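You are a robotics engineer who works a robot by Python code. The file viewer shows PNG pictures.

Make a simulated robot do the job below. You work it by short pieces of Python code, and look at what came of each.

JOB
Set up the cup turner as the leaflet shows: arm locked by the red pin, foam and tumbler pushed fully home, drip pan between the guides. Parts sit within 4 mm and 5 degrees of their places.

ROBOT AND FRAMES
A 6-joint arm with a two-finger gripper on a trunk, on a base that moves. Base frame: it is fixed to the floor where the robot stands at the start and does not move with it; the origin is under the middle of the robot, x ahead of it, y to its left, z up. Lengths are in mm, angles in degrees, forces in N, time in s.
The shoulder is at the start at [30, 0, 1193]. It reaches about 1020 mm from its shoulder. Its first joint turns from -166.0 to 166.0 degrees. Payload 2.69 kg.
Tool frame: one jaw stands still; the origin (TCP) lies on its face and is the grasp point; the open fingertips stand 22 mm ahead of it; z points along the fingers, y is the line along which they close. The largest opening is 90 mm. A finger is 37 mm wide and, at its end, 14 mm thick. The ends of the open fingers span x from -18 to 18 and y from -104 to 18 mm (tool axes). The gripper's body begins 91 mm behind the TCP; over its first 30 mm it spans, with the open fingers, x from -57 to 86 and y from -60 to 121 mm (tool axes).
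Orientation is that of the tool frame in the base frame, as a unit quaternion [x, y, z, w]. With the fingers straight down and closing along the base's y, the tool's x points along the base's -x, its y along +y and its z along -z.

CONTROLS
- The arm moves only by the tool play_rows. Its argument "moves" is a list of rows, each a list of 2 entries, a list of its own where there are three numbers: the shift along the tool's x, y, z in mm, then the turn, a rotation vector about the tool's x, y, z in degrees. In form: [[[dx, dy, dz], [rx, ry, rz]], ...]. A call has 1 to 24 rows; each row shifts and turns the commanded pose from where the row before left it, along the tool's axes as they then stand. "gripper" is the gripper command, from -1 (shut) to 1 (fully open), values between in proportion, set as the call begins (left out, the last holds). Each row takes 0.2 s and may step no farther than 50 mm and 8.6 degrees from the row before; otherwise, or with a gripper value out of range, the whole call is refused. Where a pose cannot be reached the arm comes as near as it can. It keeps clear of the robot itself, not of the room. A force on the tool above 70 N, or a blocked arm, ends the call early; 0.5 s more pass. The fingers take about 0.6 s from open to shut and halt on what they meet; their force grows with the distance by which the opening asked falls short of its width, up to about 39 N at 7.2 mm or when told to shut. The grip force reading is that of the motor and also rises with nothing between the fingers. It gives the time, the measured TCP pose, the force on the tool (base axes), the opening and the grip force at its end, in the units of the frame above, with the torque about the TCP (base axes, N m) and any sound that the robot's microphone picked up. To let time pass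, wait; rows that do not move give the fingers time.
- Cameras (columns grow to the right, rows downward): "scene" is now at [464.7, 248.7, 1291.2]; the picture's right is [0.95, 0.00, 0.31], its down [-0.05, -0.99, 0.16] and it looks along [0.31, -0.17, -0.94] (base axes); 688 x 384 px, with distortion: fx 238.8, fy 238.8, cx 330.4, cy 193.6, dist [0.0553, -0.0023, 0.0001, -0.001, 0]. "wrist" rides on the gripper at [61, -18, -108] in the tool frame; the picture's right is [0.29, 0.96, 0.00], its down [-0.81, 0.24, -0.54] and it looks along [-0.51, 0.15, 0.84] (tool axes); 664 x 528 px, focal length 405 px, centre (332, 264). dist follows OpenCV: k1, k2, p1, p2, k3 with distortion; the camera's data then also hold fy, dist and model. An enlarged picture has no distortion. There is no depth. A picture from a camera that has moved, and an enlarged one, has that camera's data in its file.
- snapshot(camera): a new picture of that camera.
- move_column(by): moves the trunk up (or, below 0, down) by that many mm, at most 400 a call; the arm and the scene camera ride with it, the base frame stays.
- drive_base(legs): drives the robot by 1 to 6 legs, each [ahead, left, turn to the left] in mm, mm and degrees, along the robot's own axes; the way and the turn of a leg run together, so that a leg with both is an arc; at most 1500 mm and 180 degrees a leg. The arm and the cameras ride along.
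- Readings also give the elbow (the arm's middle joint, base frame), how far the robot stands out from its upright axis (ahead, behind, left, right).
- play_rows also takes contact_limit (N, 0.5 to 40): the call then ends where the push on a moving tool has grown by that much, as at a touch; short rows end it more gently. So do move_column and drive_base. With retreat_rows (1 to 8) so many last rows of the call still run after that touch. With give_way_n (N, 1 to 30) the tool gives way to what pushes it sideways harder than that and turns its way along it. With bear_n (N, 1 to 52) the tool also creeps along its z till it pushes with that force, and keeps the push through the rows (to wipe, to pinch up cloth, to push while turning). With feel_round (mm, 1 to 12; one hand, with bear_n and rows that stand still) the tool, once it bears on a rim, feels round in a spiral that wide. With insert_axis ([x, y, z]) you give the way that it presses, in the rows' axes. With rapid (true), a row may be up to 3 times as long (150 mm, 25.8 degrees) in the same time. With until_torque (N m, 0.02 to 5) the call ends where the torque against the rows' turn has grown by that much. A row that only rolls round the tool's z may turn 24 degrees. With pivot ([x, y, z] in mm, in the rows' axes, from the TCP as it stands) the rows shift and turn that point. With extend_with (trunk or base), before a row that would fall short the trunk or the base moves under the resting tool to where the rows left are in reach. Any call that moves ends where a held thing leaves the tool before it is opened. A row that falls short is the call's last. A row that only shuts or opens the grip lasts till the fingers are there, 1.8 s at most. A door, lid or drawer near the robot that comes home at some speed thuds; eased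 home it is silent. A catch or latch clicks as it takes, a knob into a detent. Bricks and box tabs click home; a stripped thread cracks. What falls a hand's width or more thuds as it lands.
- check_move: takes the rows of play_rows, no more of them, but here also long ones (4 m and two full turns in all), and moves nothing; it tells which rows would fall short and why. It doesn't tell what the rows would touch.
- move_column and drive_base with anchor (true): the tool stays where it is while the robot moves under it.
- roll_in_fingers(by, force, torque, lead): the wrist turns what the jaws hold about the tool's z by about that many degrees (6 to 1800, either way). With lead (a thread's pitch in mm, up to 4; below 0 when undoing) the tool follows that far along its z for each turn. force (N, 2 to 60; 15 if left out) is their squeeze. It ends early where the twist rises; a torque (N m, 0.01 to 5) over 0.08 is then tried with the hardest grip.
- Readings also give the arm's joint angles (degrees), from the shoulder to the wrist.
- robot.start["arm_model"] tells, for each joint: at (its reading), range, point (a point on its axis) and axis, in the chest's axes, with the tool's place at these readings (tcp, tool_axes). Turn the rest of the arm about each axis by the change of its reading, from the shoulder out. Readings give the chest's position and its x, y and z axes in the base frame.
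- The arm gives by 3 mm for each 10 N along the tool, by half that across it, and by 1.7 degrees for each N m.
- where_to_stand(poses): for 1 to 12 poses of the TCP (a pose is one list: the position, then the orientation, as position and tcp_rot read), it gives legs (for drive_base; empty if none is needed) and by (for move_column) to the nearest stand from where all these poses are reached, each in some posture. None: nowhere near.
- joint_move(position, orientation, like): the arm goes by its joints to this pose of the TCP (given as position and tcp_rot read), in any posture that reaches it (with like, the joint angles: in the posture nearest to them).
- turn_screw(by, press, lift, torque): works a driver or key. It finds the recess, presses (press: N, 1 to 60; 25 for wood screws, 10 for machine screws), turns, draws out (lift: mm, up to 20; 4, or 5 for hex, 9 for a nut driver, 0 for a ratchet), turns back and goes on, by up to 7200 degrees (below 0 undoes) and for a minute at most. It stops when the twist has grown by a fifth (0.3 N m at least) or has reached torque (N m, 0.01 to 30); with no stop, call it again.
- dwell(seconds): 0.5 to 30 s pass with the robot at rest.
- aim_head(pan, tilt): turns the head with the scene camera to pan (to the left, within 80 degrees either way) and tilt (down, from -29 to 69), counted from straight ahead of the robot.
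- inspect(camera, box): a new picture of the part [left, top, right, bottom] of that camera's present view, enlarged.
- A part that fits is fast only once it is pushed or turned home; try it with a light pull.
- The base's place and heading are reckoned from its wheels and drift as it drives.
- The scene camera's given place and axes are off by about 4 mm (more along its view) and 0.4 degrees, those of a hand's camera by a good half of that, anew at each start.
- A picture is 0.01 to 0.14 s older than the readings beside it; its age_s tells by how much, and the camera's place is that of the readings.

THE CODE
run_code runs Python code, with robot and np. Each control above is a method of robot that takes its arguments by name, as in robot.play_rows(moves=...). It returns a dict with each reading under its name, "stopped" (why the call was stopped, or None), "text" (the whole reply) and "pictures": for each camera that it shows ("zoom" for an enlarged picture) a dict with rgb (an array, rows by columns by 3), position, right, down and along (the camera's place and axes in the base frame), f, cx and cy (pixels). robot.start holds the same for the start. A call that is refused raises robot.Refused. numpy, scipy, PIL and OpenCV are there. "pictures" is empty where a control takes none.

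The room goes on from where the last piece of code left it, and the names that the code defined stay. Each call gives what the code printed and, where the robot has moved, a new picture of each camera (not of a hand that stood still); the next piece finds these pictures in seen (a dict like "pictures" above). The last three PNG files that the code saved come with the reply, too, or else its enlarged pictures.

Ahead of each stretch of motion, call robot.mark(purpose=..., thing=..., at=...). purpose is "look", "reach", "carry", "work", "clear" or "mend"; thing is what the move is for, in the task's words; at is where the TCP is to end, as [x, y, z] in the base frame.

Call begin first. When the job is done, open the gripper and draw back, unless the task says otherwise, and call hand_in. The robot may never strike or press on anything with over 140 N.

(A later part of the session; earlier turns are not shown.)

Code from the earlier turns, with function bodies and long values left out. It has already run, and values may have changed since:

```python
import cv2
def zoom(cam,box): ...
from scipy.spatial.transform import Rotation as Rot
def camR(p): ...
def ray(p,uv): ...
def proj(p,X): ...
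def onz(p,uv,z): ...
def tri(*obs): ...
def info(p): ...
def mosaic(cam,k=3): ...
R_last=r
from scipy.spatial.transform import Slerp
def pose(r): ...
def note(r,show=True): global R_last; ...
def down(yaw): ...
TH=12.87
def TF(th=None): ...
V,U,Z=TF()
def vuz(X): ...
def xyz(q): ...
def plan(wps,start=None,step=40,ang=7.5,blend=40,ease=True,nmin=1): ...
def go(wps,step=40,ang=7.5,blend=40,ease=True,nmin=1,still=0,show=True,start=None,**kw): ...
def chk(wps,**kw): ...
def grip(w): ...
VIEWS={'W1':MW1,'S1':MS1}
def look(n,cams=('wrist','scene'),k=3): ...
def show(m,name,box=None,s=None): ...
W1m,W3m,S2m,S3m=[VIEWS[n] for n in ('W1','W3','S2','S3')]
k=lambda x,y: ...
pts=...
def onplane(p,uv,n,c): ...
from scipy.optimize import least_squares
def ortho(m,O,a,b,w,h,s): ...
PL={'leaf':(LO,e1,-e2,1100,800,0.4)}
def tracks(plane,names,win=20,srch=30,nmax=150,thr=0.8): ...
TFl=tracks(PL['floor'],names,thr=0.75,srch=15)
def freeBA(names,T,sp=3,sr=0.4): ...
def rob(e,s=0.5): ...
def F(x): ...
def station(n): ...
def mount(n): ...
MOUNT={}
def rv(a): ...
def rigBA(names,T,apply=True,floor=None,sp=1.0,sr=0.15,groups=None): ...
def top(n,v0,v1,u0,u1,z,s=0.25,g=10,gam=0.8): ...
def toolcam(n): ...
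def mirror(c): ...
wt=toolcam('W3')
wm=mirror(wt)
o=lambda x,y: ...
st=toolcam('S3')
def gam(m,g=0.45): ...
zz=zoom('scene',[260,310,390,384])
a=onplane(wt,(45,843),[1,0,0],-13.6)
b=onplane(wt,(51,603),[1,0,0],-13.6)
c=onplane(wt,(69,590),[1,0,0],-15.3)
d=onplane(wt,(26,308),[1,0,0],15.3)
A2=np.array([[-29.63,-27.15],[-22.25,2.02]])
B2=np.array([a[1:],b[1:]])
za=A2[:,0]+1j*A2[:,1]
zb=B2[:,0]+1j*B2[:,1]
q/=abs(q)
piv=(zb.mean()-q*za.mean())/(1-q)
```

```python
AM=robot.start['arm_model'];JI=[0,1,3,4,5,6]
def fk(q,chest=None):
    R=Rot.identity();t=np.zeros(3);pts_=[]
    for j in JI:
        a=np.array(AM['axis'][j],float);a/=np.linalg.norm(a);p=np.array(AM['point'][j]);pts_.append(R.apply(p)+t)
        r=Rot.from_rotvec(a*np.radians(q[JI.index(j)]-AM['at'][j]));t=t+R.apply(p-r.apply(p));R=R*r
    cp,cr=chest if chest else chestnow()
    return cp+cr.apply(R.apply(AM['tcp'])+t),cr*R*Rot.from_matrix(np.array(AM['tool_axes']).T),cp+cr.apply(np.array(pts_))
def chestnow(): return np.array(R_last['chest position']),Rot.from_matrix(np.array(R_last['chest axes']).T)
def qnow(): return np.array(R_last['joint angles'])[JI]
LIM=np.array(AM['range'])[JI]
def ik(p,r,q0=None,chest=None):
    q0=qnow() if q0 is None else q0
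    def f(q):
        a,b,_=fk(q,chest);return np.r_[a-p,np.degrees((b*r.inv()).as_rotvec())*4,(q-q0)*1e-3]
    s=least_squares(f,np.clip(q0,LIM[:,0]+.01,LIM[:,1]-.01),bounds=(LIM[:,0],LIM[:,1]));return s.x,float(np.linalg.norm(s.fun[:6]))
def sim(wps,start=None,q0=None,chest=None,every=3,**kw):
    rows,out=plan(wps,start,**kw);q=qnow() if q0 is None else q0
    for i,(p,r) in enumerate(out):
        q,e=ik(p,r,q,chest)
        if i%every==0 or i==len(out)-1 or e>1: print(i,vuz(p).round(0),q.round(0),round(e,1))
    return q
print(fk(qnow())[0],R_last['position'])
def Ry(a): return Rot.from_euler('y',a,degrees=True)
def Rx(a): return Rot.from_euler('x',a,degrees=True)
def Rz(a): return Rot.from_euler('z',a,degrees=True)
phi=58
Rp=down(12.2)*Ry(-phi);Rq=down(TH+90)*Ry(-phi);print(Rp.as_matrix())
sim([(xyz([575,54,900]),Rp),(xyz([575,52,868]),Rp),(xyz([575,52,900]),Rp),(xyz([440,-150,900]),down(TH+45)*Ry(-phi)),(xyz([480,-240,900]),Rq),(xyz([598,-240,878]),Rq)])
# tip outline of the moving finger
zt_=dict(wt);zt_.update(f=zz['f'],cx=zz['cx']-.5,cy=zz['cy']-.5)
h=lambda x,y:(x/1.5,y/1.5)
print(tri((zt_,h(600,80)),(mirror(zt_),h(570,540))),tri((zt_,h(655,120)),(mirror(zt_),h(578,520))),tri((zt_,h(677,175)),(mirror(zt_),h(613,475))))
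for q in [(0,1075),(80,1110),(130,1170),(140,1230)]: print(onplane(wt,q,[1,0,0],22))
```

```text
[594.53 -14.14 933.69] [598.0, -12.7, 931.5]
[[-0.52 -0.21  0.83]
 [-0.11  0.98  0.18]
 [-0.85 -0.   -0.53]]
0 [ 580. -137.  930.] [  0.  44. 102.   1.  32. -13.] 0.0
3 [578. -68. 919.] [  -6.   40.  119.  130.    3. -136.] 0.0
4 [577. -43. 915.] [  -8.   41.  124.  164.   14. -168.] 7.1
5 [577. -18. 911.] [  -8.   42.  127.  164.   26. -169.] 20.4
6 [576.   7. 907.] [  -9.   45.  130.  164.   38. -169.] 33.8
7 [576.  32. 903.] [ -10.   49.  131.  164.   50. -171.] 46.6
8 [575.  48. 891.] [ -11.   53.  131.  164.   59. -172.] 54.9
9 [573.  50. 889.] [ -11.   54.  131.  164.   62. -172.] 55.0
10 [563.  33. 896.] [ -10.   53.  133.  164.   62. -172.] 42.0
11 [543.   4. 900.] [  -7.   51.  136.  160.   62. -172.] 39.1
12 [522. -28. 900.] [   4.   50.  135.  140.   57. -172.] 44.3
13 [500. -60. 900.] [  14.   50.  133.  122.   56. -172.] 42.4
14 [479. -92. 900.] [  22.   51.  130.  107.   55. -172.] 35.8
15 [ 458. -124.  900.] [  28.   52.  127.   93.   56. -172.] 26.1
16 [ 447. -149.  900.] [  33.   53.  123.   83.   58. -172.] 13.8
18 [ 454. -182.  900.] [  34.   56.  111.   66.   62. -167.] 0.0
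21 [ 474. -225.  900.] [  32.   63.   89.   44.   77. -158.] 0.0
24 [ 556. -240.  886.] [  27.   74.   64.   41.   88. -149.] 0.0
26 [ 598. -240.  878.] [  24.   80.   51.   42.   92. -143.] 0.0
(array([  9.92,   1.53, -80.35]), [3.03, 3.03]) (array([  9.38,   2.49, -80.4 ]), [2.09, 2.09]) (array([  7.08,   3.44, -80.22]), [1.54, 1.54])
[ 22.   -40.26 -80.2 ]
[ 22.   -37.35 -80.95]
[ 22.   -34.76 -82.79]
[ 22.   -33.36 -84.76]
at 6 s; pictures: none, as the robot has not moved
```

```python
zt_.update(f=1125.7,cx=587.2,cy=371.9)
print(tri((zt_,h(600,80)),(mirror(zt_),h(570,540))),tri((zt_,h(655,120)),(mirror(zt_),h(578,520))),tri((zt_,h(677,175)),(mirror(zt_),h(613,475))))
pre=xyz([560,56,915])
q1,e=ik(pre,Rp,np.array([-20,55,130,10,-30,0.]));print(q1,e)
for t in np.linspace(0,1,9):
    q=qnow()*(1-t)+q1*t;p,r,J=fk(q);print(q.round(0),vuz(p).round(0),'head',vuz(p+r.apply([0,100,-65])).round(0),'wrist',vuz(J[4]).round(0))
sim([(xyz([575,52,868]),Rp),(xyz([575,52,900]),Rp),(xyz([440,-150,900]),down(TH+45)*Ry(-phi)),(xyz([480,-240,900]),Rq),(xyz([598,-240,878]),Rq)],start=(pre,Rp),q0=q1)
Xf,e=tri((W1m,(1395.5,628)),(S2m,k(866,187.5)));print('foam top',vuz(Xf),e)
show(np.hstack([top(n,520,630,150,260,Xf[2],0.25) for n in ('W1','S1','S2')]),'a.png')
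show(np.hstack([top(n,520,630,150,260,846,0.25) for n in ('W1','S1','S2')]),'b.png')
```

```text
(array([ 19.5 , -23.55,  11.38]), [2.7, 2.7]) (array([ 17.61, -21.24,  12.08]), [0.63, 0.63]) (array([ 13.43, -19.07,  13.63]), [0.36, 0.36])
[-24.46  50.84 135.74  11.54 -64.52   1.49] 1.5547564367137525e-05
[  1.  45. 100.   0.  36. -13.] [ 576. -146.  934.] head [578. -46. 999.] wrist [ 576. -146. 1172.]
[ -2.  45. 104.   1.  23. -11.] [ 590. -114.  910.] head [583. -13. 973.] wrist [ 560. -111. 1146.]
[ -5.  46. 109.   3.  10. -10.] [599. -83. 892.] head [585.  18. 953.] wrist [ 539.  -78. 1122.]
[ -8.  47. 113.   4.  -2.  -8.] [603. -54. 880.] head [582.  48. 938.] wrist [ 515.  -47. 1101.]
[-12.  48. 118.   6. -15.  -6.] [603. -27. 875.] head [575.  75. 929.] wrist [ 488.  -19. 1083.]
[-15.  48. 122.   7. -27.  -4.] [598.  -3. 876.] head [563.  99. 926.] wrist [ 458.    6. 1068.]
[-18.  49. 127.   9. -40.  -2.] [590.  19. 883.] head [548. 121. 929.] wrist [ 426.   27. 1056.]
[-21.  50. 131.  10. -52.  -0.] [577.  38. 896.] head [529. 140. 936.] wrist [ 393.   44. 1047.]
[-24.  51. 136.  12. -65.   1.] [560.  56. 915.] head [506. 157. 949.] wrist [ 358.   58. 1041.]
0 [564.  55. 902.] [-24.  53. 134.  11. -65.   2.] 0.0
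3 [552.  17. 900.] [-13.  53. 137.  -6. -68.  -1.] 0.0
6 [486. -82. 900.] [ 19.  53. 136. -57. -63.  -9.] 0.0
9 [ 446. -164.  900.] [  34.   55.  120. -102.  -59.    6.] 0.0
12 [ 466. -209.  900.] [  33.   60.   98. -129.  -71.   20.] 0.0
15 [ 516. -240.  893.] [  29.   70.   73. -140.  -85.   27.] 0.0
18 [ 598. -240.  878.] [  24.   80.   51. -138.  -92.   37.] 0.0
foam top [573.94 203.09 914.75] [0.16, 0.16]
at 6 s; pictures: a.png, b.png
```

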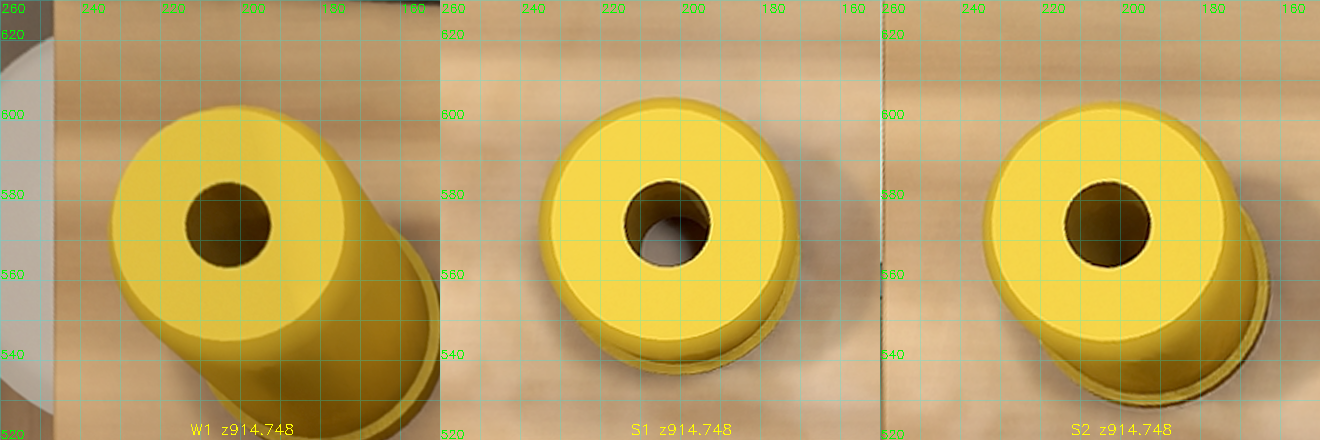

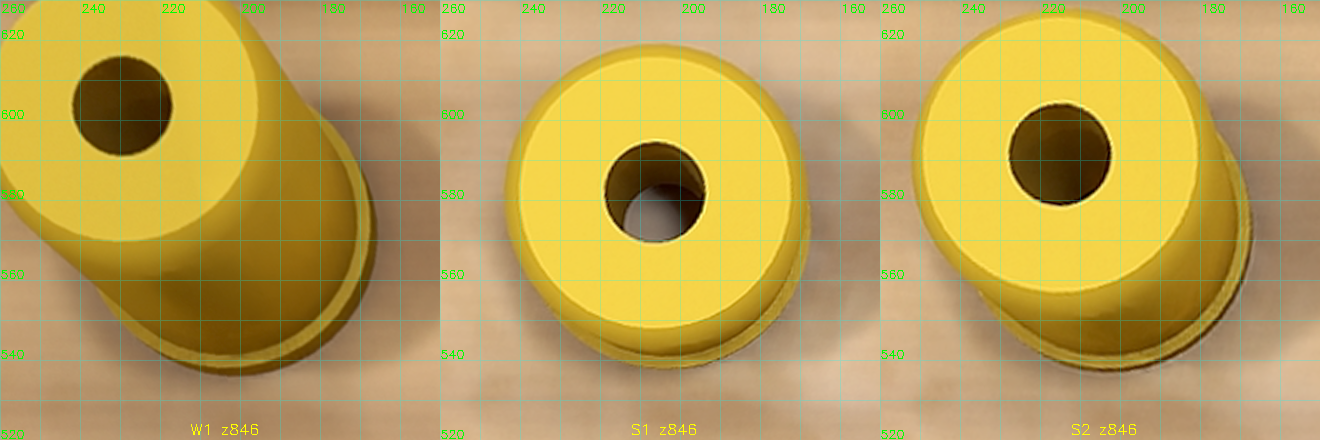

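```python
def rows_from(out,start=None):
    pp,rr=start if start is not None else pose(R_last);rows=[]
    for p,r in out:
        rows.append([rr.inv().apply(p-pp).round(3).tolist(),np.degrees((rr.inv()*r).as_rotvec()).round(4).tolist()]);pp,rr=p,r
    return rows
def eased(n):
    w=np.ones(n);w[0]=w[-1]=.35;w[1]=w[-2]=.75;return np.cumsum(w)/w.sum()
def wristpath(pfun,r1,q1,n,wfun=lambda t:t):
    """TCP along pfun(t), wrist joints straight from now to q1"""
    q0=qnow();p0,r0=pose(R_last);d0=r0*fk(q0)[1].inv();d1=r1*fk(q1)[1].inv();sl=Slerp([0,1],Rot.concatenate([d0,d1]));out=[];qa=q0[:3]
    for t in eased(n):
        t=min(t,1.);w=wfun(t);qw=q0[3:]*(1-w)+q1[3:]*w;p=pfun(t)
        qa=least_squares(lambda a:fk(np.r_[a,qw])[0]-p,qa).x
        out.append((p,sl(t)*fk(np.r_[qa,qw])[1]))
    return out
ZR=[[0,0,0],[0,0,0]]
pre=xyz([575,55,905]);q1,e=ik(pre,Rp,q1);p0=pose(R_last)[0]
out=wristpath(lambda t:p0*(1-t)+pre*t+Z*12*np.sin(np.pi*t),Rp,q1,12);rows=rows_from(out)
print(max(np.linalg.norm(r[1]) for r in rows));c=robot.check_move(moves=rows);print(c['text'])
if 'every row' in c['text']:
    robot.mark(purpose='reach',thing='drip pan',at=xyz([583.5,51,866.5]).round(1).tolist())
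    r=note(robot.play_rows(moves=rows+[ZR],gripper=grip(14)));print(vuz(r['position']))
    look(4);show(gam('W4',.7),'a.png',s=.6)
```

```text
6.0825287701744575
every row is in reach
clock: 9.8
position: [549.3, 180.5, 905.2]
tcp_rot: [-0.095, 0.871, 0.052, 0.48]
wrist_force: [-1.2, 0.0, -0.3]
moment: [0.01, 0.0, 0.0]
gripper_width: 13.5
grasp_force: 0.0
joint angles: [-23.1, 52.0, 0.0, 133.3, 10.3, -63.1, 1.1]
elbow: [345.7, 134.6, 1406.9]
joints allow a turn about the tool's z of: [170.0, -170.0]
trunk travel left (down, up): [-261.0, 279.0]
robot x, y, heading: [-1.2, 2.3, 0.0]
stands out: [578.0, 270.0, 286.0, 270.0]
chest position: [2.7, 1.4, 1191.3]
chest axes: [[1.0, 0.0, -0.003], [0.0, 1.0, -0.001], [0.003, 0.001, 1.0]]
head pan, tilt: [0.0, 12.0]
[575.7   53.61 905.2 ]
at 10 s; pictures: scene, wrist, a.png
```

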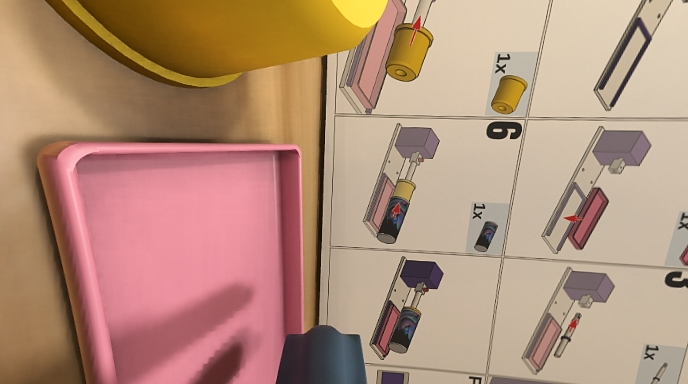

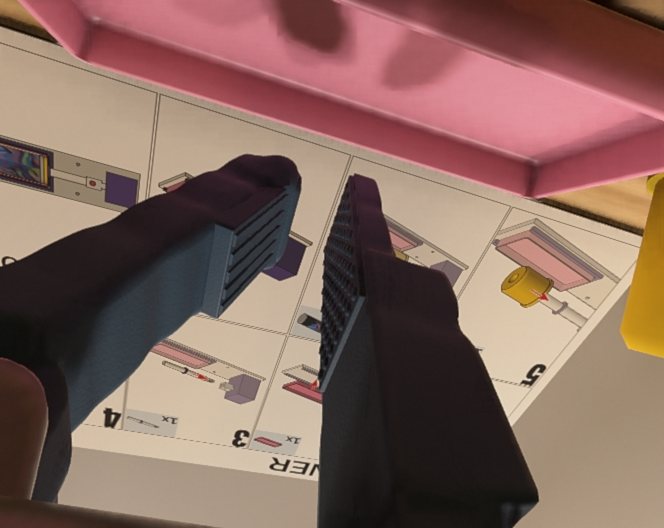

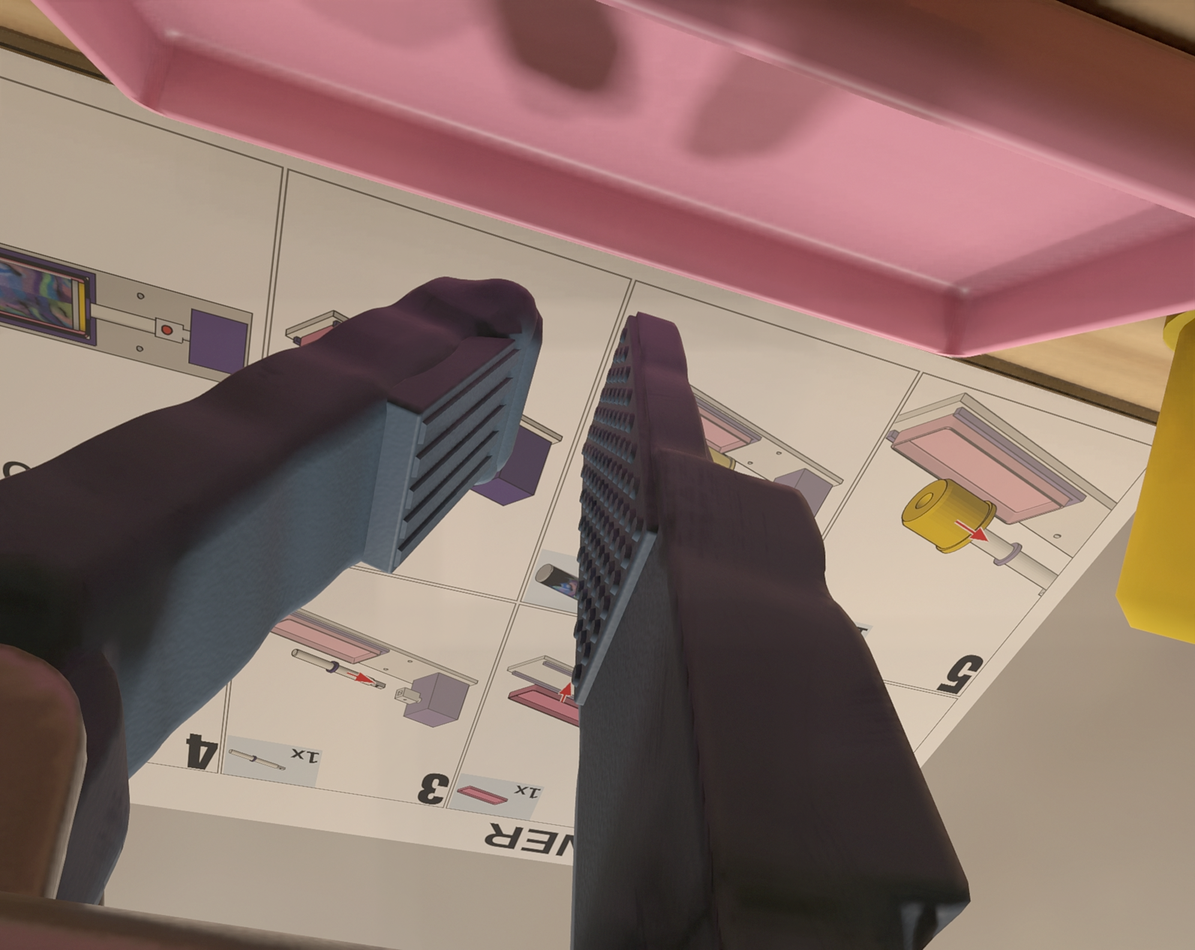

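```python
def setpose(m,p,r):
    M=r.as_matrix();m.update(position=np.array(p),right=M[:,0],down=M[:,1],along=M[:,2])
def prep(n):
    m=VIEWS[n];m.setdefault('raw',(np.array(m['position']),Rot.from_matrix(camR(m))))
    p,r=pose(m['read']);m['tcp']=(p,r)
    if mount(n) in MOUNT:
        mp,mr=MOUNT[mount(n)];setpose(m,p+r.apply(mp),r*mr)
for n in('W4','S4'): prep(n)
names=['W1','S1','S2','W3','S3','W4','S4']
TL=tracks(PL['leaf'],['S3','W3','S4','W4','S2','W1','S1'],thr=0.88)
X,e,pi=rigBA(names,TL+TFl);print(np.percentile(X[len(TL):,2],[25,50,75]))
for n,o_ in pts.items():
    Y,e_=tri(*[(VIEWS[a],b) for a,b in o_.items()]);print(n,vuz(Y),e_)
for n in names:
    m=VIEWS[n];p,q=pose(m['read']);print(n,q.inv().apply(m['raw'][0]-p))
def draw(n,polys,box=None,s=1,g=0.8,col=None):
    m=VIEWS[n] if isinstance(n,str) else n;im=gam(m,g)
    if box is None: box=(0,0,im.shape[1],im.shape[0])
    im=cv2.resize(im[box[1]:box[3],box[0]:box[2]],None,fx=s,fy=s,interpolation=cv2.INTER_AREA if s<1 else cv2.INTER_CUBIC)
    cs=[(0,255,0),(0,255,255),(255,255,0),(255,0,255)]
    for i,P in enumerate(polys):
        P=np.atleast_2d(P)
        if ((P-m['position'])@m['along']).min()<3: continue
        q=((proj(m,P)-box[:2]+.5)*s-.5)
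        if len(q)==1: cv2.circle(im,tuple(np.round(q[0]*16).astype(int).tolist()),48,cs[i%4] if col is None else col,1,cv2.LINE_AA,4)
        else: cv2.polylines(im,[np.round(q*16).astype(np.int32)],False,cs[i%4] if col is None else col,1,cv2.LINE_AA,4)
    return im
def rect(v,u,z,lv,lu,a=0):
    c=np.array([[1,1],[1,-1],[-1,-1],[-1,1],[1,1]])*[lv/2,lu/2];return xyz(Rz(a).apply(np.c_[c,np.zeros(5)])+[v,u,z])
pm=[rect(578.7,-49.7,858.5,90,200,-.65),rect(578.7,-49.7,838.5,90,200,-.65)]
show(np.vstack([draw('W4',pm,box=(0,0,1992,800),s=.7),draw('S4',pm,box=(0,300,1992,1152),s=.7)]),'a.png')
wt=toolcam('W4');wm=mirror(wt);o=lambda x,y:(x/.6,y/.6)
print('pad rear',tri((wt,o(421,410)),(wm,o(394,571))),'front',tri((wt,o(515,337)),(wm,o(477,483))),'nose',tri((wt,o(543,322)),(wm,o(500,473))))
```

```text
px [ 0.32  0.92 10.9 ]
st W1 [-0.25 -0.42  0.15 -0.04 -0.19  0.17]
st W3 [ 0.11  0.47 -0.11  0.    0.3  -0.16]
st W4 [ 0.14 -0.06 -0.04 -0.02 -0.08 -0.04]
mt W [ 1.23  0.52  0.48 -0.02  0.01  0.  ] [  60.4   -17.63 -108.37]
mt S-30_-25 [-3.01 -0.35 -0.05 -0.3  -0.11 -0.09] [ -38.91  150.85 -101.02]
mt S0_12 [-1.77 -2.28 -1.07  0.01 -0.1  -0.44] [ -2.07  93.23 -69.85]
[18.65 29.36 52.89]
frameBR [ 655.62 -136.33  848.88] [0.36, 1.51, 1.37, 0.24]
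frame2 [661.25 -36.22 850.28] [0.57, 1.35, 1.09, 0.34]
bead [644.64  65.04 838.85] [0.46, 0.46]
screwR [ 876.12 -284.82  840.72] [0.63, 0.63]
leafBR [ 652.17 -145.16  842.04] [1.02, 1.78, 0.9, 0.53]
tabNR [ 518.32 -313.64  839.31] [0.59, 0.59]
tabNL [515.71 281.92 839.05] [0.29, 0.29]
guideLin [ 597.16 -193.57  857.35] [0.15, 0.15]
guideRin [ 574.28 -249.05  909.12] [1.35, 1.35]
W1 [  59.92  -18.92 -108.64]
S1 [ -35.9   151.2  -100.97]
S2 [  0.24  95.46 -69.09]
W3 [  58.63  -17.33 -110.01]
S3 [ -0.16  95.85 -69.42]
W4 [  58.95  -18.22 -107.89]
S4 [ -0.97  95.24 -67.84]
pad rear (array([ 13.59, -26.51, -26.7 ]), [0.27, 0.27]) front (array([ 14.57, -17.81,   1.86]), [0.08, 0.08]) nose (array([ 15.7 , -14.02,   8.65]), [0.16, 0.16])
at 10 s; pictures: a.png
```

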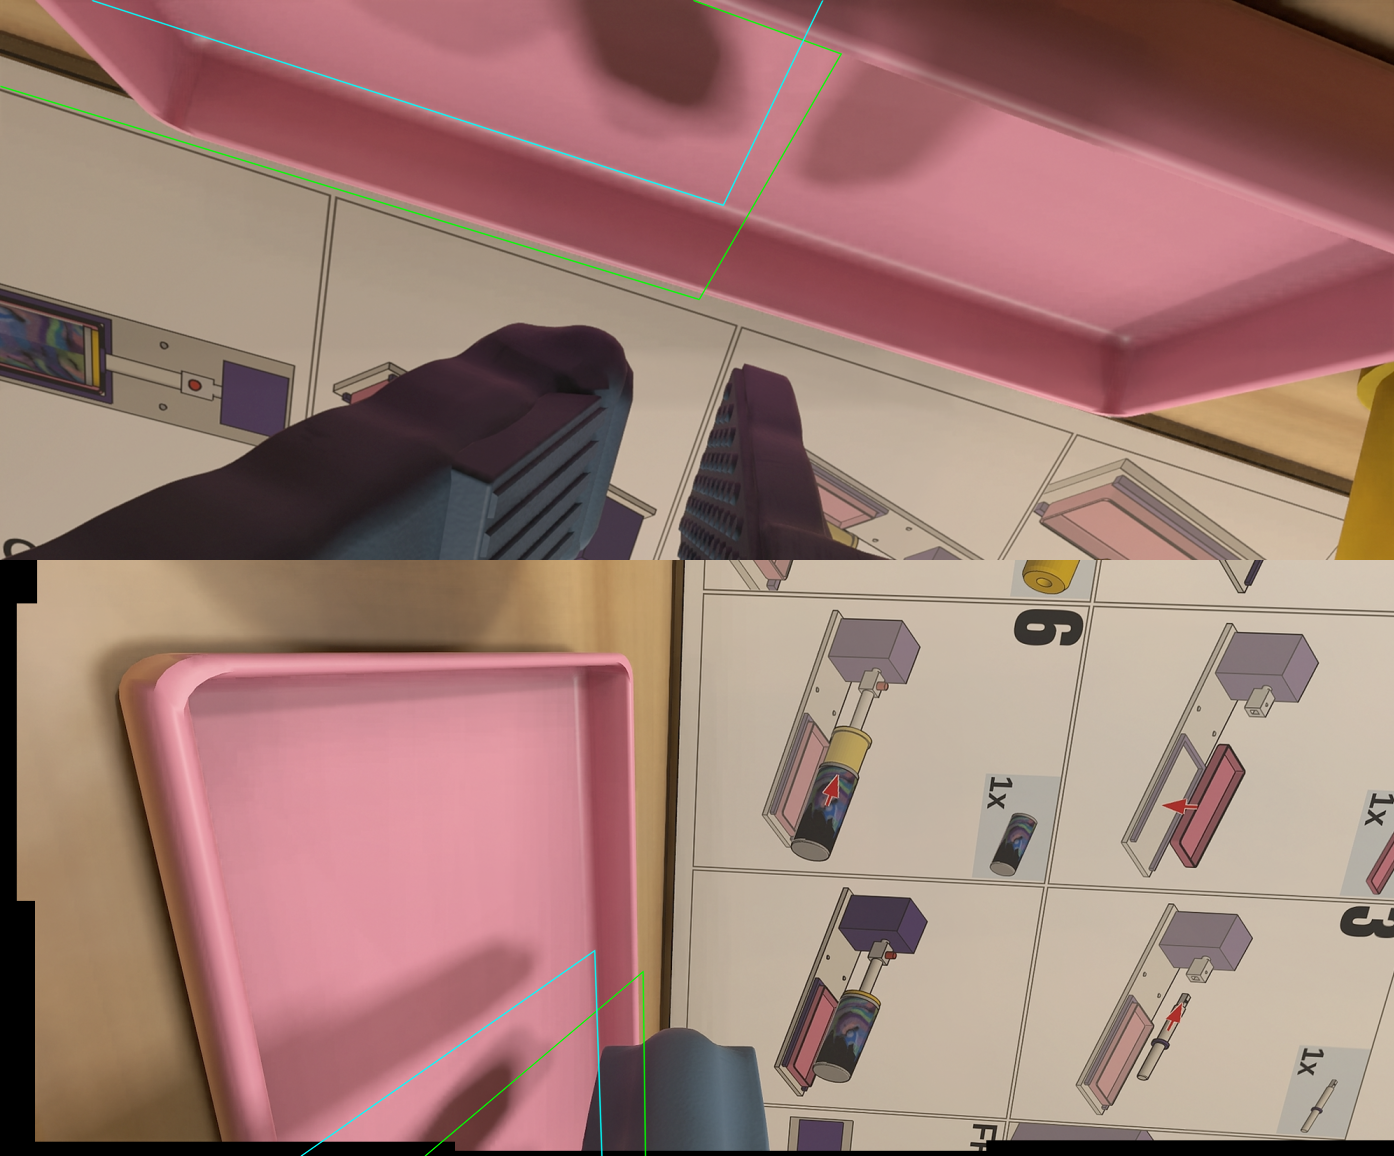

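```python
def freefit(names,T):
    rp,ci,pi,T=freeBA(names,T)
    P0=np.array([VIEWS[n]['position'] for n in names]);R0=Rot.from_matrix([camR(VIEWS[n]) for n in names])
    def F(x):
        x=x.reshape(-1,6);e,X=rp(P0+x[:,:3],(rv(x[:,3:])*R0).as_matrix())
        return np.r_[rob(e),(x[:,:3]/1).ravel(),(x[:,3:]/.2).ravel()]
    s=least_squares(F,np.zeros(6*len(names)),max_nfev=50);x=s.x.reshape(-1,6)
    Ps,Rs=P0+x[:,:3],rv(x[:,3:])*R0;e,X=rp(Ps,Rs.as_matrix());print('px',np.percentile(np.linalg.norm(e,axis=1),[50,80,95]))
    for i,n in enumerate(names):
        p,q=pose(VIEWS[n]['read']);mp,mr=MOUNT[mount(n)]
        print(n,x[i],'| in tool',q.inv().apply(Ps[i]-p),np.degrees((q.inv()*Rs[i]*mr.inv()).as_rotvec()));setpose(VIEWS[n],Ps[i],Rs[i])
    return X
X=freefit(names,TL+TFl);print(np.percentile(X[len(TL):,2],[25,50,75]))
def circ(c,r,ax=Z,n=48):
    ax=np.array(ax,float);ax/=np.linalg.norm(ax);a=np.cross(ax,[0.3,1,0.1]);a/=np.linalg.norm(a);b=np.cross(ax,a);t=np.linspace(0,2*np.pi,n+1)[:,None];return np.array(c)+r*(np.cos(t)*a+np.sin(t)*b)
fm=[circ(xyz([574,203,914.7]),29),circ(xyz([574,203,846]),36),circ(xyz([574,203,838.7]),36),xyz([644.7,65,839])]
show(draw('S4',fm,s=.7),'a.png')
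show(np.vstack([top(n,510,680,-90,200,858,0.25) for n in ('W4','S4')]),'b.png')
```

```text
px [ 0.18  0.5  10.76]
W1 [ 1.31  0.22  0.74 -0.01  0.19 -0.04] | in tool [  59.65  -17.93 -109.07] [ 0.05 -0.01 -0.13]
S1 [-0.13 -0.94 -0.12  0.13 -0.02  0.03] | in tool [ -37.75  149.68 -101.07] [-0.09 -0.22 -0.2 ]
S2 [-0.28  0.32  0.04  0.02 -0.01 -0.1 ] | in tool [ -1.03  93.19 -69.98] [ 0.02 -0.2  -0.07]
W3 [ 0.29 -0.16  0.36 -0.15 -0.19  0.15] | in tool [  59.44  -17.36 -108.9 ] [0.12 0.14 0.  ]
S3 [-0.88 -0.03 -0.79 -0.08 -0.26  0.1 ] | in tool [ -2.02  93.74 -69.04] [0.07 0.05 0.06]
W4 [-0.25  0.22  0.32 -0.02  0.08 -0.06] | in tool [  60.35  -17.35 -108.51] [0.11 0.01 0.02]
S4 [-0.07  0.36 -0.53  0.06 -0.13 -0.09] | in tool [ -1.56  93.58 -69.35] [ 0.11 -0.21  0.07]
[-1.2   5.72 20.62]
at 10 s; pictures: a.png, b.png
```

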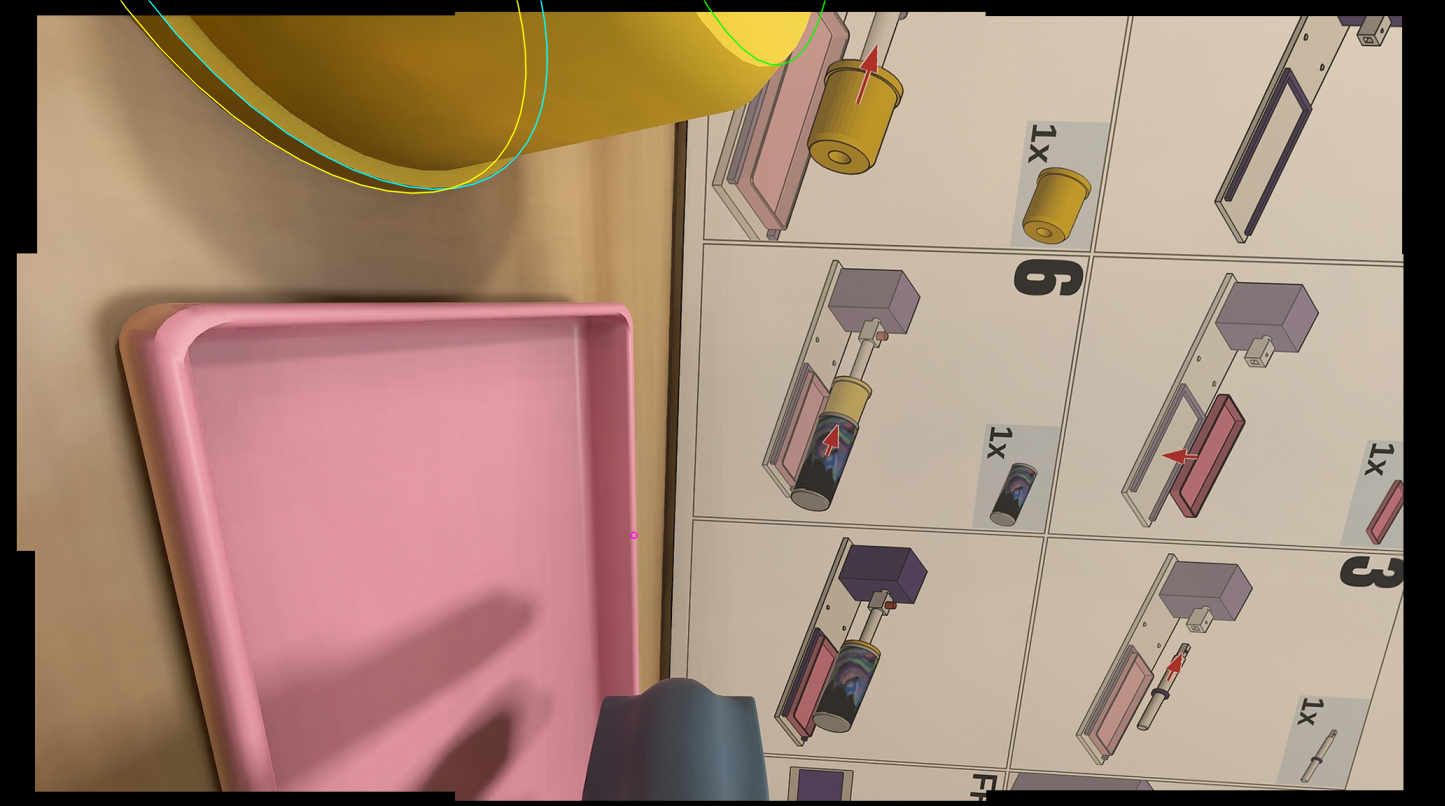

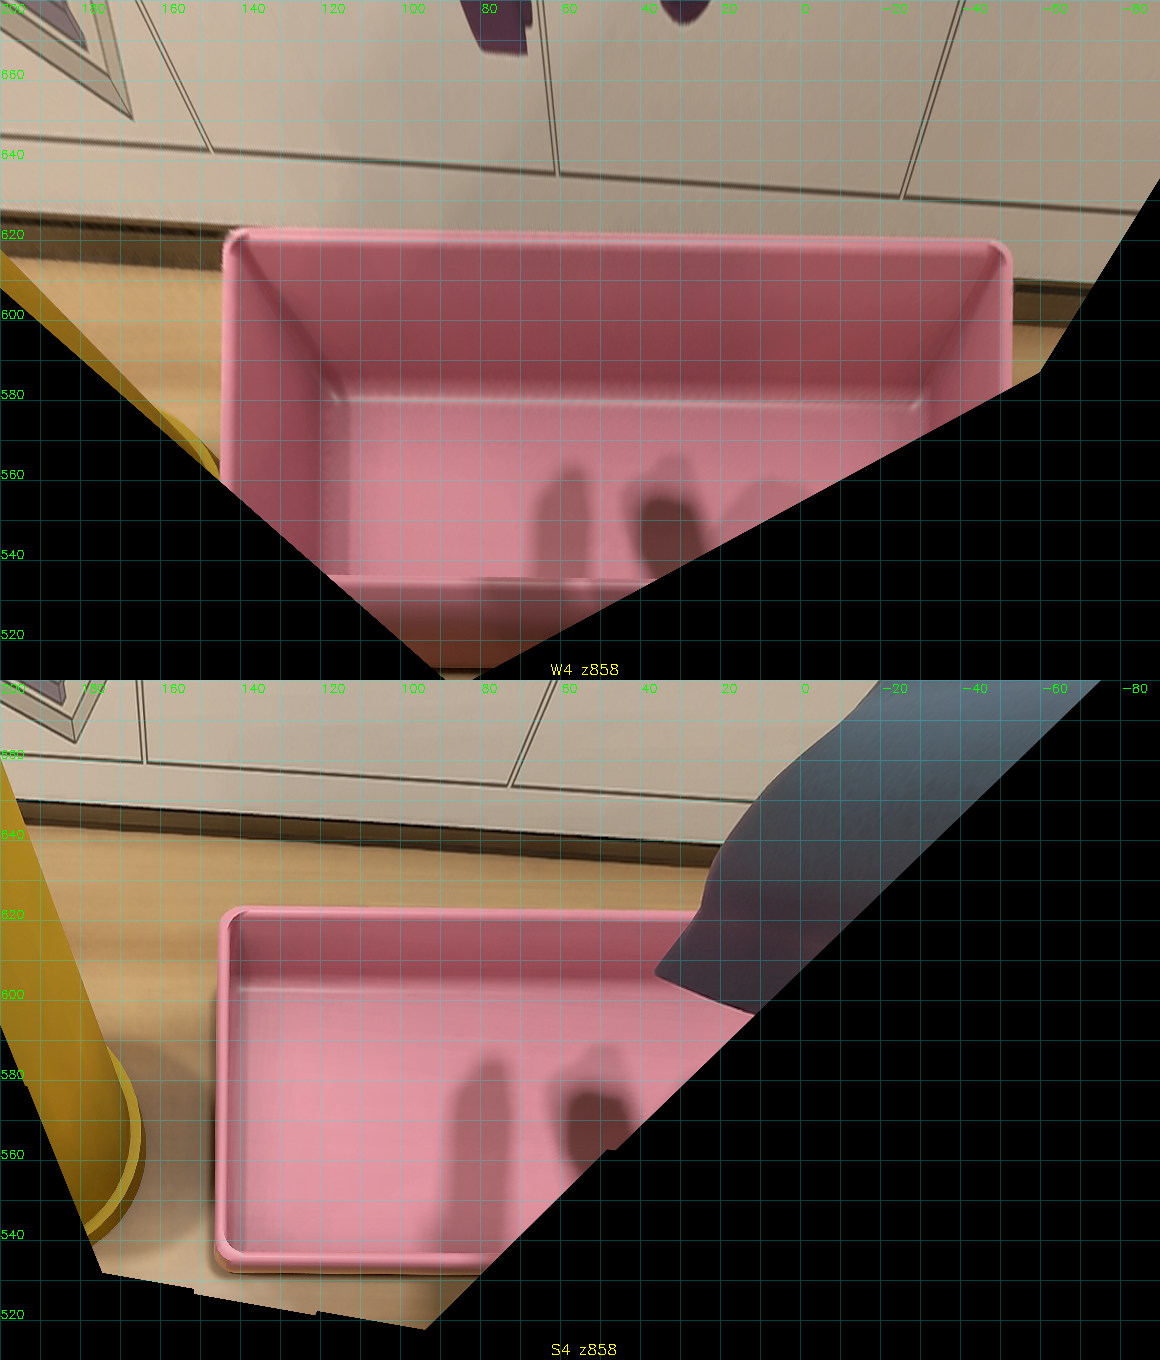

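```python
wt=toolcam('W4');st=toolcam('S4')
for q in [(797,391),(846,406),(860,470),(888,575),(1000,612),(1030,690),(1035,745),(1075,790),(1210,1100)]:
    print(q,onplane(wt,k(*q),[1,0,0],17.5),onplane(wt,k(*q),[1,0,0],4))
for q in [(652,747),(632,855),(816,748),(832,855)]:
    print(q,onplane(st,k(*q),[1,0,0],17.3*np.sign(730-q[0])))
print(onplane(st,k(731,728),[0,0,1],21),onplane(st,k(731,728),[0,0,1],0),onplane(st,k(731,728),[0,0,1],-30))
g=np.clip(gam('W4',.5).astype(float)*1.8,0,255).astype(np.uint8);show(g,'a.png',box=(900,480,1700,1584))
g=np.clip(gam('S4',.6).astype(float)*1.4,0,255).astype(np.uint8);show(g,'b.png',box=(800,940,1160,1152),s=2)
```

```text
(797, 391) [17.5   2.9  21.62] [ 4.    9.37 62.53]
(846, 406) [17.5  10.59 21.33] [ 4.   19.47 62.15]
(860, 470) [17.5  10.28 -1.49] [ 4.   19.07 32.15]
(888, 575) [ 17.5   10.54 -27.25] [ 4.   19.4  -1.72]
(1000, 612) [ 17.5   22.87 -28.84] [ 4.   35.61 -3.81]
(1030, 690) [ 17.5   22.53 -42.02] [  4.    35.17 -21.14]
(1035, 745) [ 17.5   20.67 -50.13] [  4.    32.72 -31.81]
(1075, 790) [ 17.5   22.85 -54.79] [  4.    35.59 -37.93]
(1210, 1100) [ 17.5   23.15 -79.61] [  4.    35.98 -70.56]
(652, 747) [17.3   3.24 29.19]
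(632, 855) [17.3   0.27  7.78]
(816, 748) [-17.3    7.33  24.83]
(832, 855) [-17.3    5.72   3.56]
[ 0.1  15.19 21.  ] [-0.4  33.23  0.  ] [ -1.12  59.   -30.  ]
at 10 s; pictures: a.png, b.png
```

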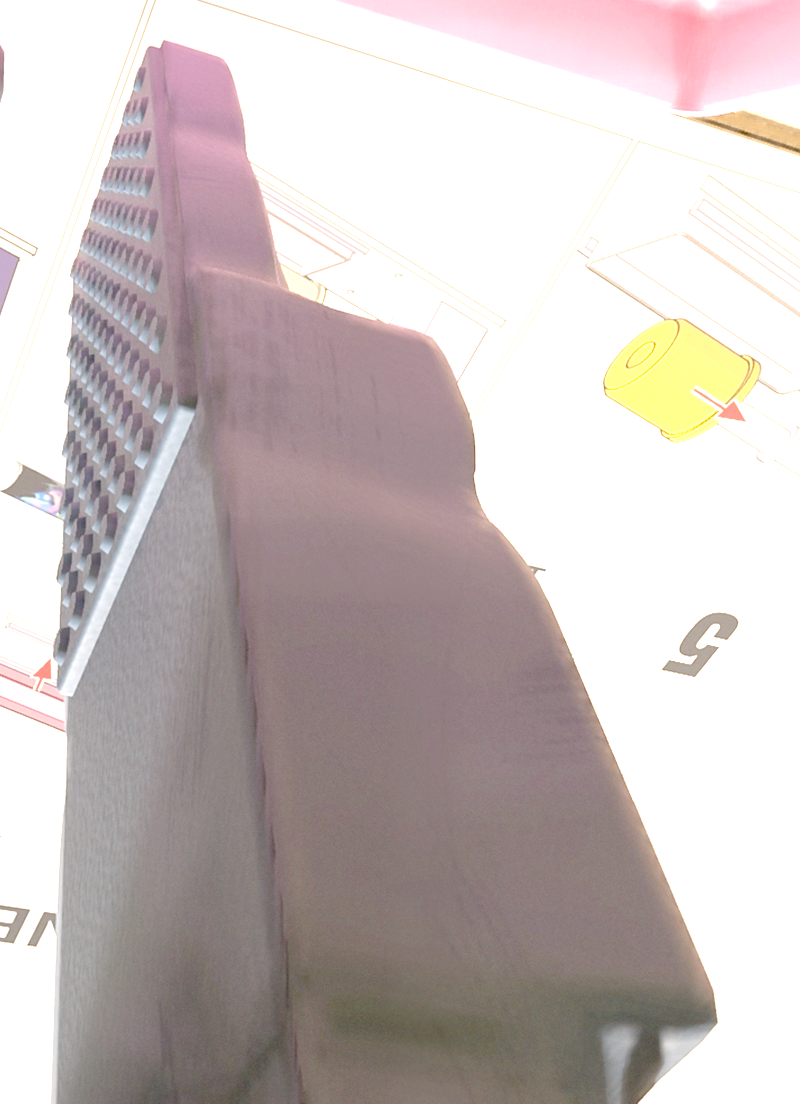

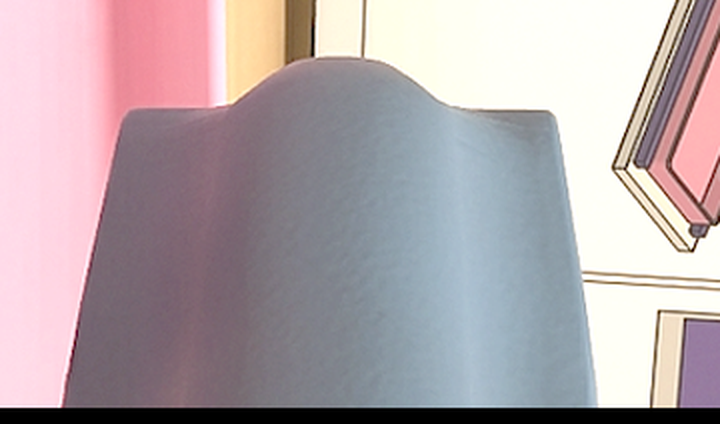

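```python
Rp=down(12.35)*Ry(-phi)
robot.mark(purpose='reach',thing='drip pan',at=xyz([568,146,866.5]).round(1).tolist())
r=go([(xyz([569,135,901]),Rp),(xyz([568,146,890]),Rp)],step=30,blend=15,still=1)
look(5);prep('W5');prep('S5')
pm=[rect(578.3,45.7,858.5,90,200,-.5),rect(578.3,45.7,838.5,90,200,-.5)]
show(np.hstack([top(n,520,640,110,200,858,0.2) for n in ('W5','S5')]),'a.png')
```

```text
clock: 11.4
position: [519.6, 267.2, 891.7]
tcp_rot: [-0.094, 0.869, 0.051, 0.483]
wrist_force: [0.2, -0.3, 0.1]
moment: [0.02, 0.02, 0.0]
gripper_width: 13.5
grasp_force: 0.0
joint angles: [-37.5, 54.6, 0.0, 129.5, 24.3, -62.1, 2.0]
elbow: [309.5, 216.2, 1395.2]
joints allow a turn about the tool's z of: [170.0, -170.0]
trunk travel left (down, up): [-261.0, 279.0]
robot x, y, heading: [-1.2, 2.3, 0.0]
stands out: [549.0, 270.0, 373.0, 270.0]
chest position: [3.9, 1.6, 1191.7]
chest axes: [[1.0, 0.0, -0.0027], [0.0, 1.0, -0.0018], [0.0027, 0.0018, 1.0]]
head pan, tilt: [0.0, 12.0]
err [-1.61 -1.65  1.7 ] [-0.1  -0.14 -0.07] vuz [566.06 144.75 891.7 ]
at 11 s; pictures: scene, wrist, a.png
```

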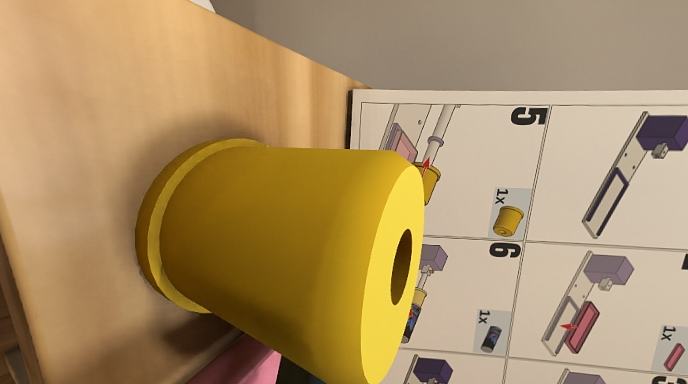

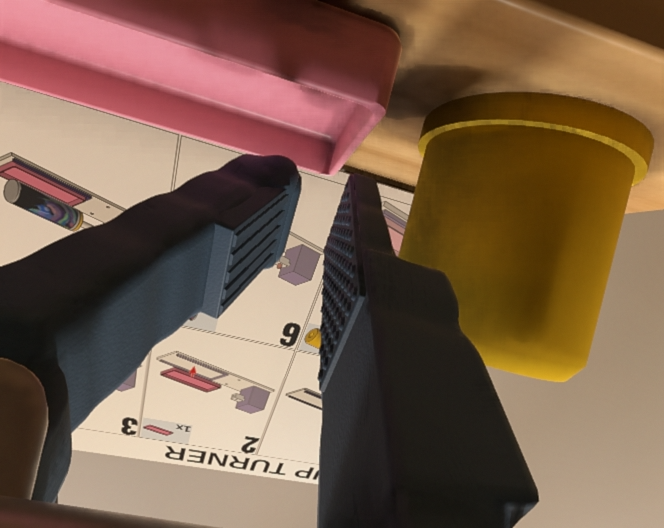

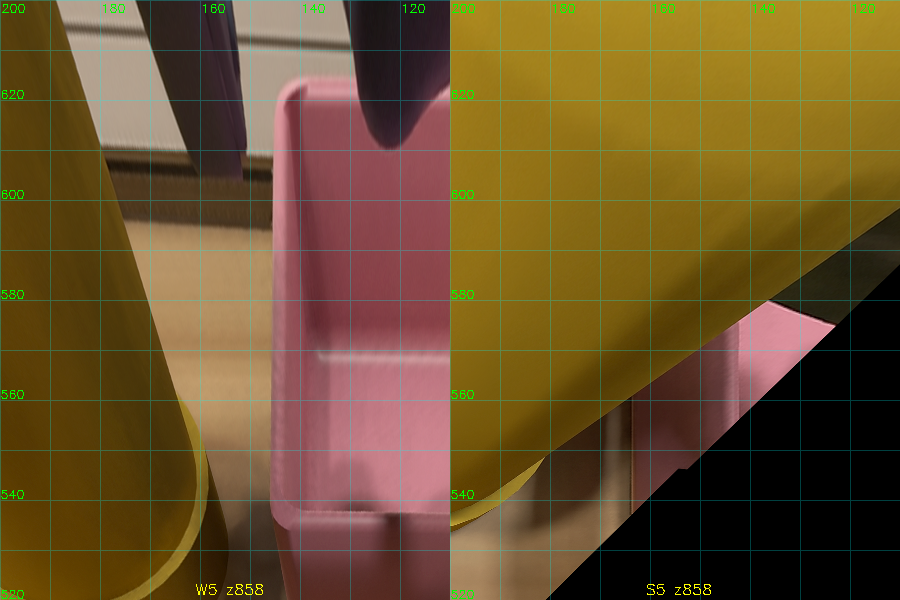

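```python
r=go([(xyz([567,147.5,886]),Rp),(xyz([567.5,147,866.3]),Rp)],step=6,blend=2,still=1,contact_limit=4)
look(6,('wrist',));prep('W6')
show(draw('W6',pm,box=(600,350,1500,1000),s=1.2,g=.6),'a.png')
```

```text
clock: 13.2
position: [521.9, 272.8, 865.4]
tcp_rot: [-0.093, 0.869, 0.055, 0.483]
wrist_force: [-0.2, 0.7, -0.5]
moment: [0.0, 0.01, 0.0]
gripper_width: 13.5
grasp_force: 0.0
joint angles: [-37.6, 58.7, 0.0, 127.0, 23.7, -63.4, 3.2]
elbow: [321.0, 224.5, 1369.3]
joints allow a turn about the tool's z of: [170.0, -170.0]
trunk travel left (down, up): [-261.0, 279.0]
robot x, y, heading: [-1.2, 2.3, 0.0]
stands out: [551.0, 270.0, 376.0, 270.0]
chest position: [4.0, 1.6, 1191.7]
chest axes: [[1.0, 0.0, -0.0028], [0.0, 1.0, -0.0017], [0.0028, 0.0017, 1.0]]
head pan, tilt: [0.0, 12.0]
err [ 1.4   3.09 -0.9 ] [ 0.36 -0.09  0.05] vuz [569.55 149.7  865.4 ]
at 13 s; pictures: scene, wrist, a.png
```

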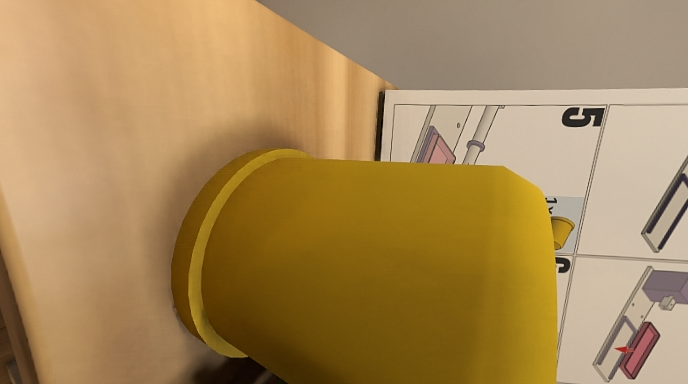

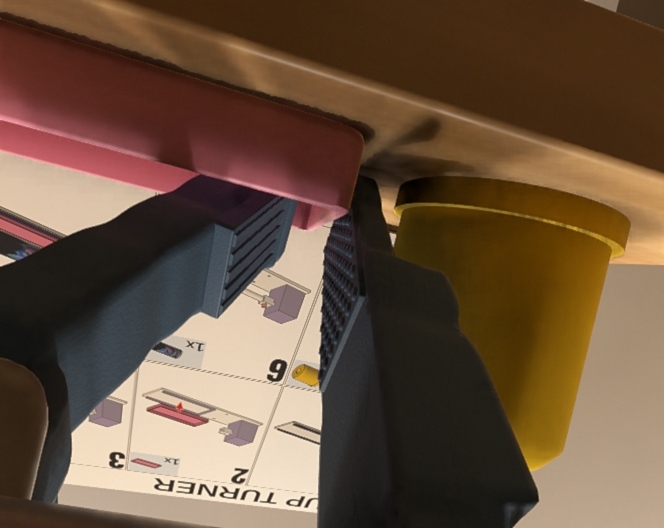

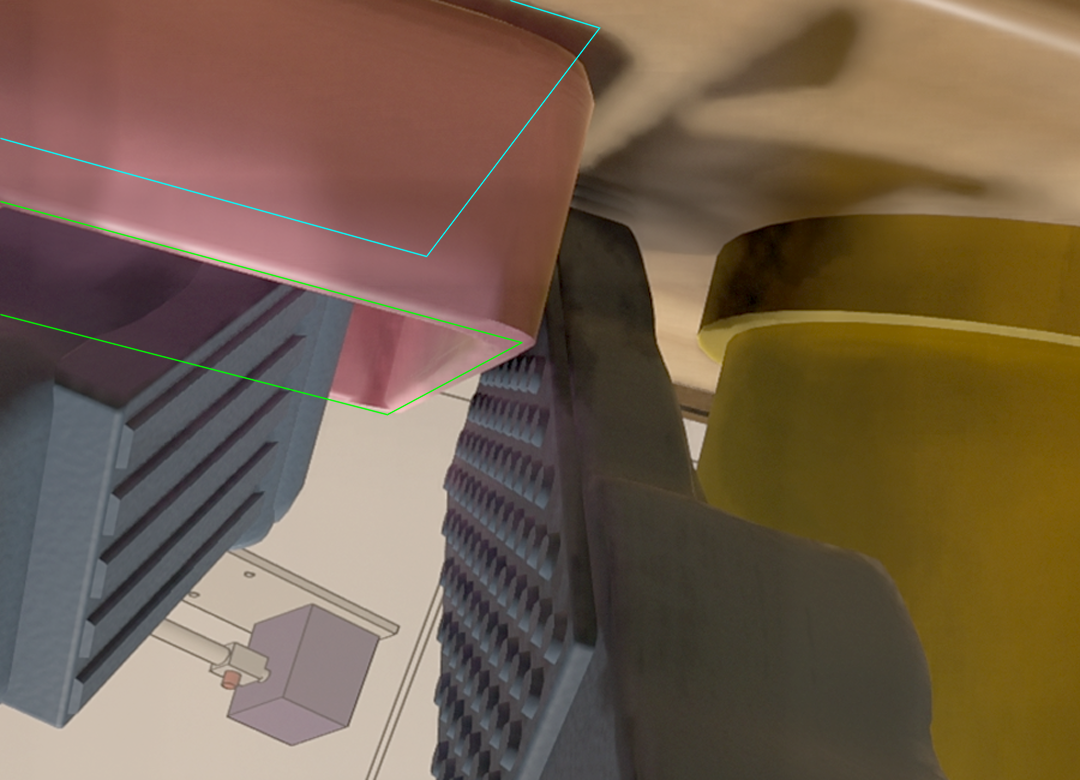

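```python
CMD=[pose(R_last)[0]-xyz([.75,1.05,.2]),Rp]
def play(rows,show=True,**kw):
    for i in range(0,len(rows),24):
        ch=rows[i:i+24];r=note(robot.play_rows(moves=ch,**kw),False)
        p,q=CMD
        for d,a in ch: p=p+q.apply(d);q=q*rv(np.array(a,float))
        pm_,qm=pose(r);err=(vuz(pm_-p),vuz(np.degrees((qm*q.inv()).as_rotvec())))
        if r['stopped'] or 'bear_n' in kw or 'give_way_n' in kw or np.linalg.norm(pm_-p)>6: CMD[:]=[pm_,qm if (qm*q.inv()).magnitude()>.012 else q]
        else: CMD[:]=[p,q]
        if r['stopped']: print('STOPPED',r['stopped']);break
    if show: brief(r);print('err',*err)
    return r
def brief(r):
    skip=('elbow','chest','head pan','joints allow','robot x','tcp_rot')
    print('; '.join(l for l in r['text'].split('\n') if not l.startswith(skip)));print('vuz',vuz(r['position']),'F',vuz(r['wrist_force']),'M',vuz(r['moment']))
def go(wps,step=40,ang=7.5,blend=40,ease=True,nmin=1,still=0,show=True,**kw):
    rows,out=plan(wps,tuple(CMD),step,ang,blend,ease,nmin)
    return play(rows+[ZR]*still,show,**kw)
def chk(wps,**kw):
    rows,out=plan(wps,tuple(CMD),**kw); print(len(rows),'rows')
    if len(rows)>24: rows=rows_from([out[i] for i in np.linspace(0,len(out)-1,24).astype(int)],tuple(CMD))
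    t=robot.check_move(moves=rows)['text'];print(t);return 'every row' in t
r=go([(CMD[0]-U*3,Rp)],nmin=2,still=4,gripper=-1)
look(7,('wrist',));prep('W7')
show(draw('W7',pm,box=(600,350,1500,1000),s=1.2,g=.6),'a.png')
```

```text
clock: 14.5; position: [522.6, 268.2, 864.8]; wrist_force: [1.5, 1.8, 1.3]; mean force: [0.74, 0.93, 1.13]; moment: [0.11, -0.01, -0.01]; gripper_width: 3.3; grasp_force: 35.9; joint angles: [-37.2, 58.8, 0.0, 127.2, 23.1, -63.8, 3.5]; trunk travel left (down, up): [-261.0, 279.0]; stands out: [549.0, 270.0, 373.0, 270.0]
vuz [569.21 145.06 864.8 ] F [1.86 1.42 1.3 ] M [ 0.11 -0.03 -0.01]
err [ 0.41 -0.59 -0.4 ] [ 0.59 -0.1   0.07]
at 15 s; pictures: scene, wrist, a.png
```

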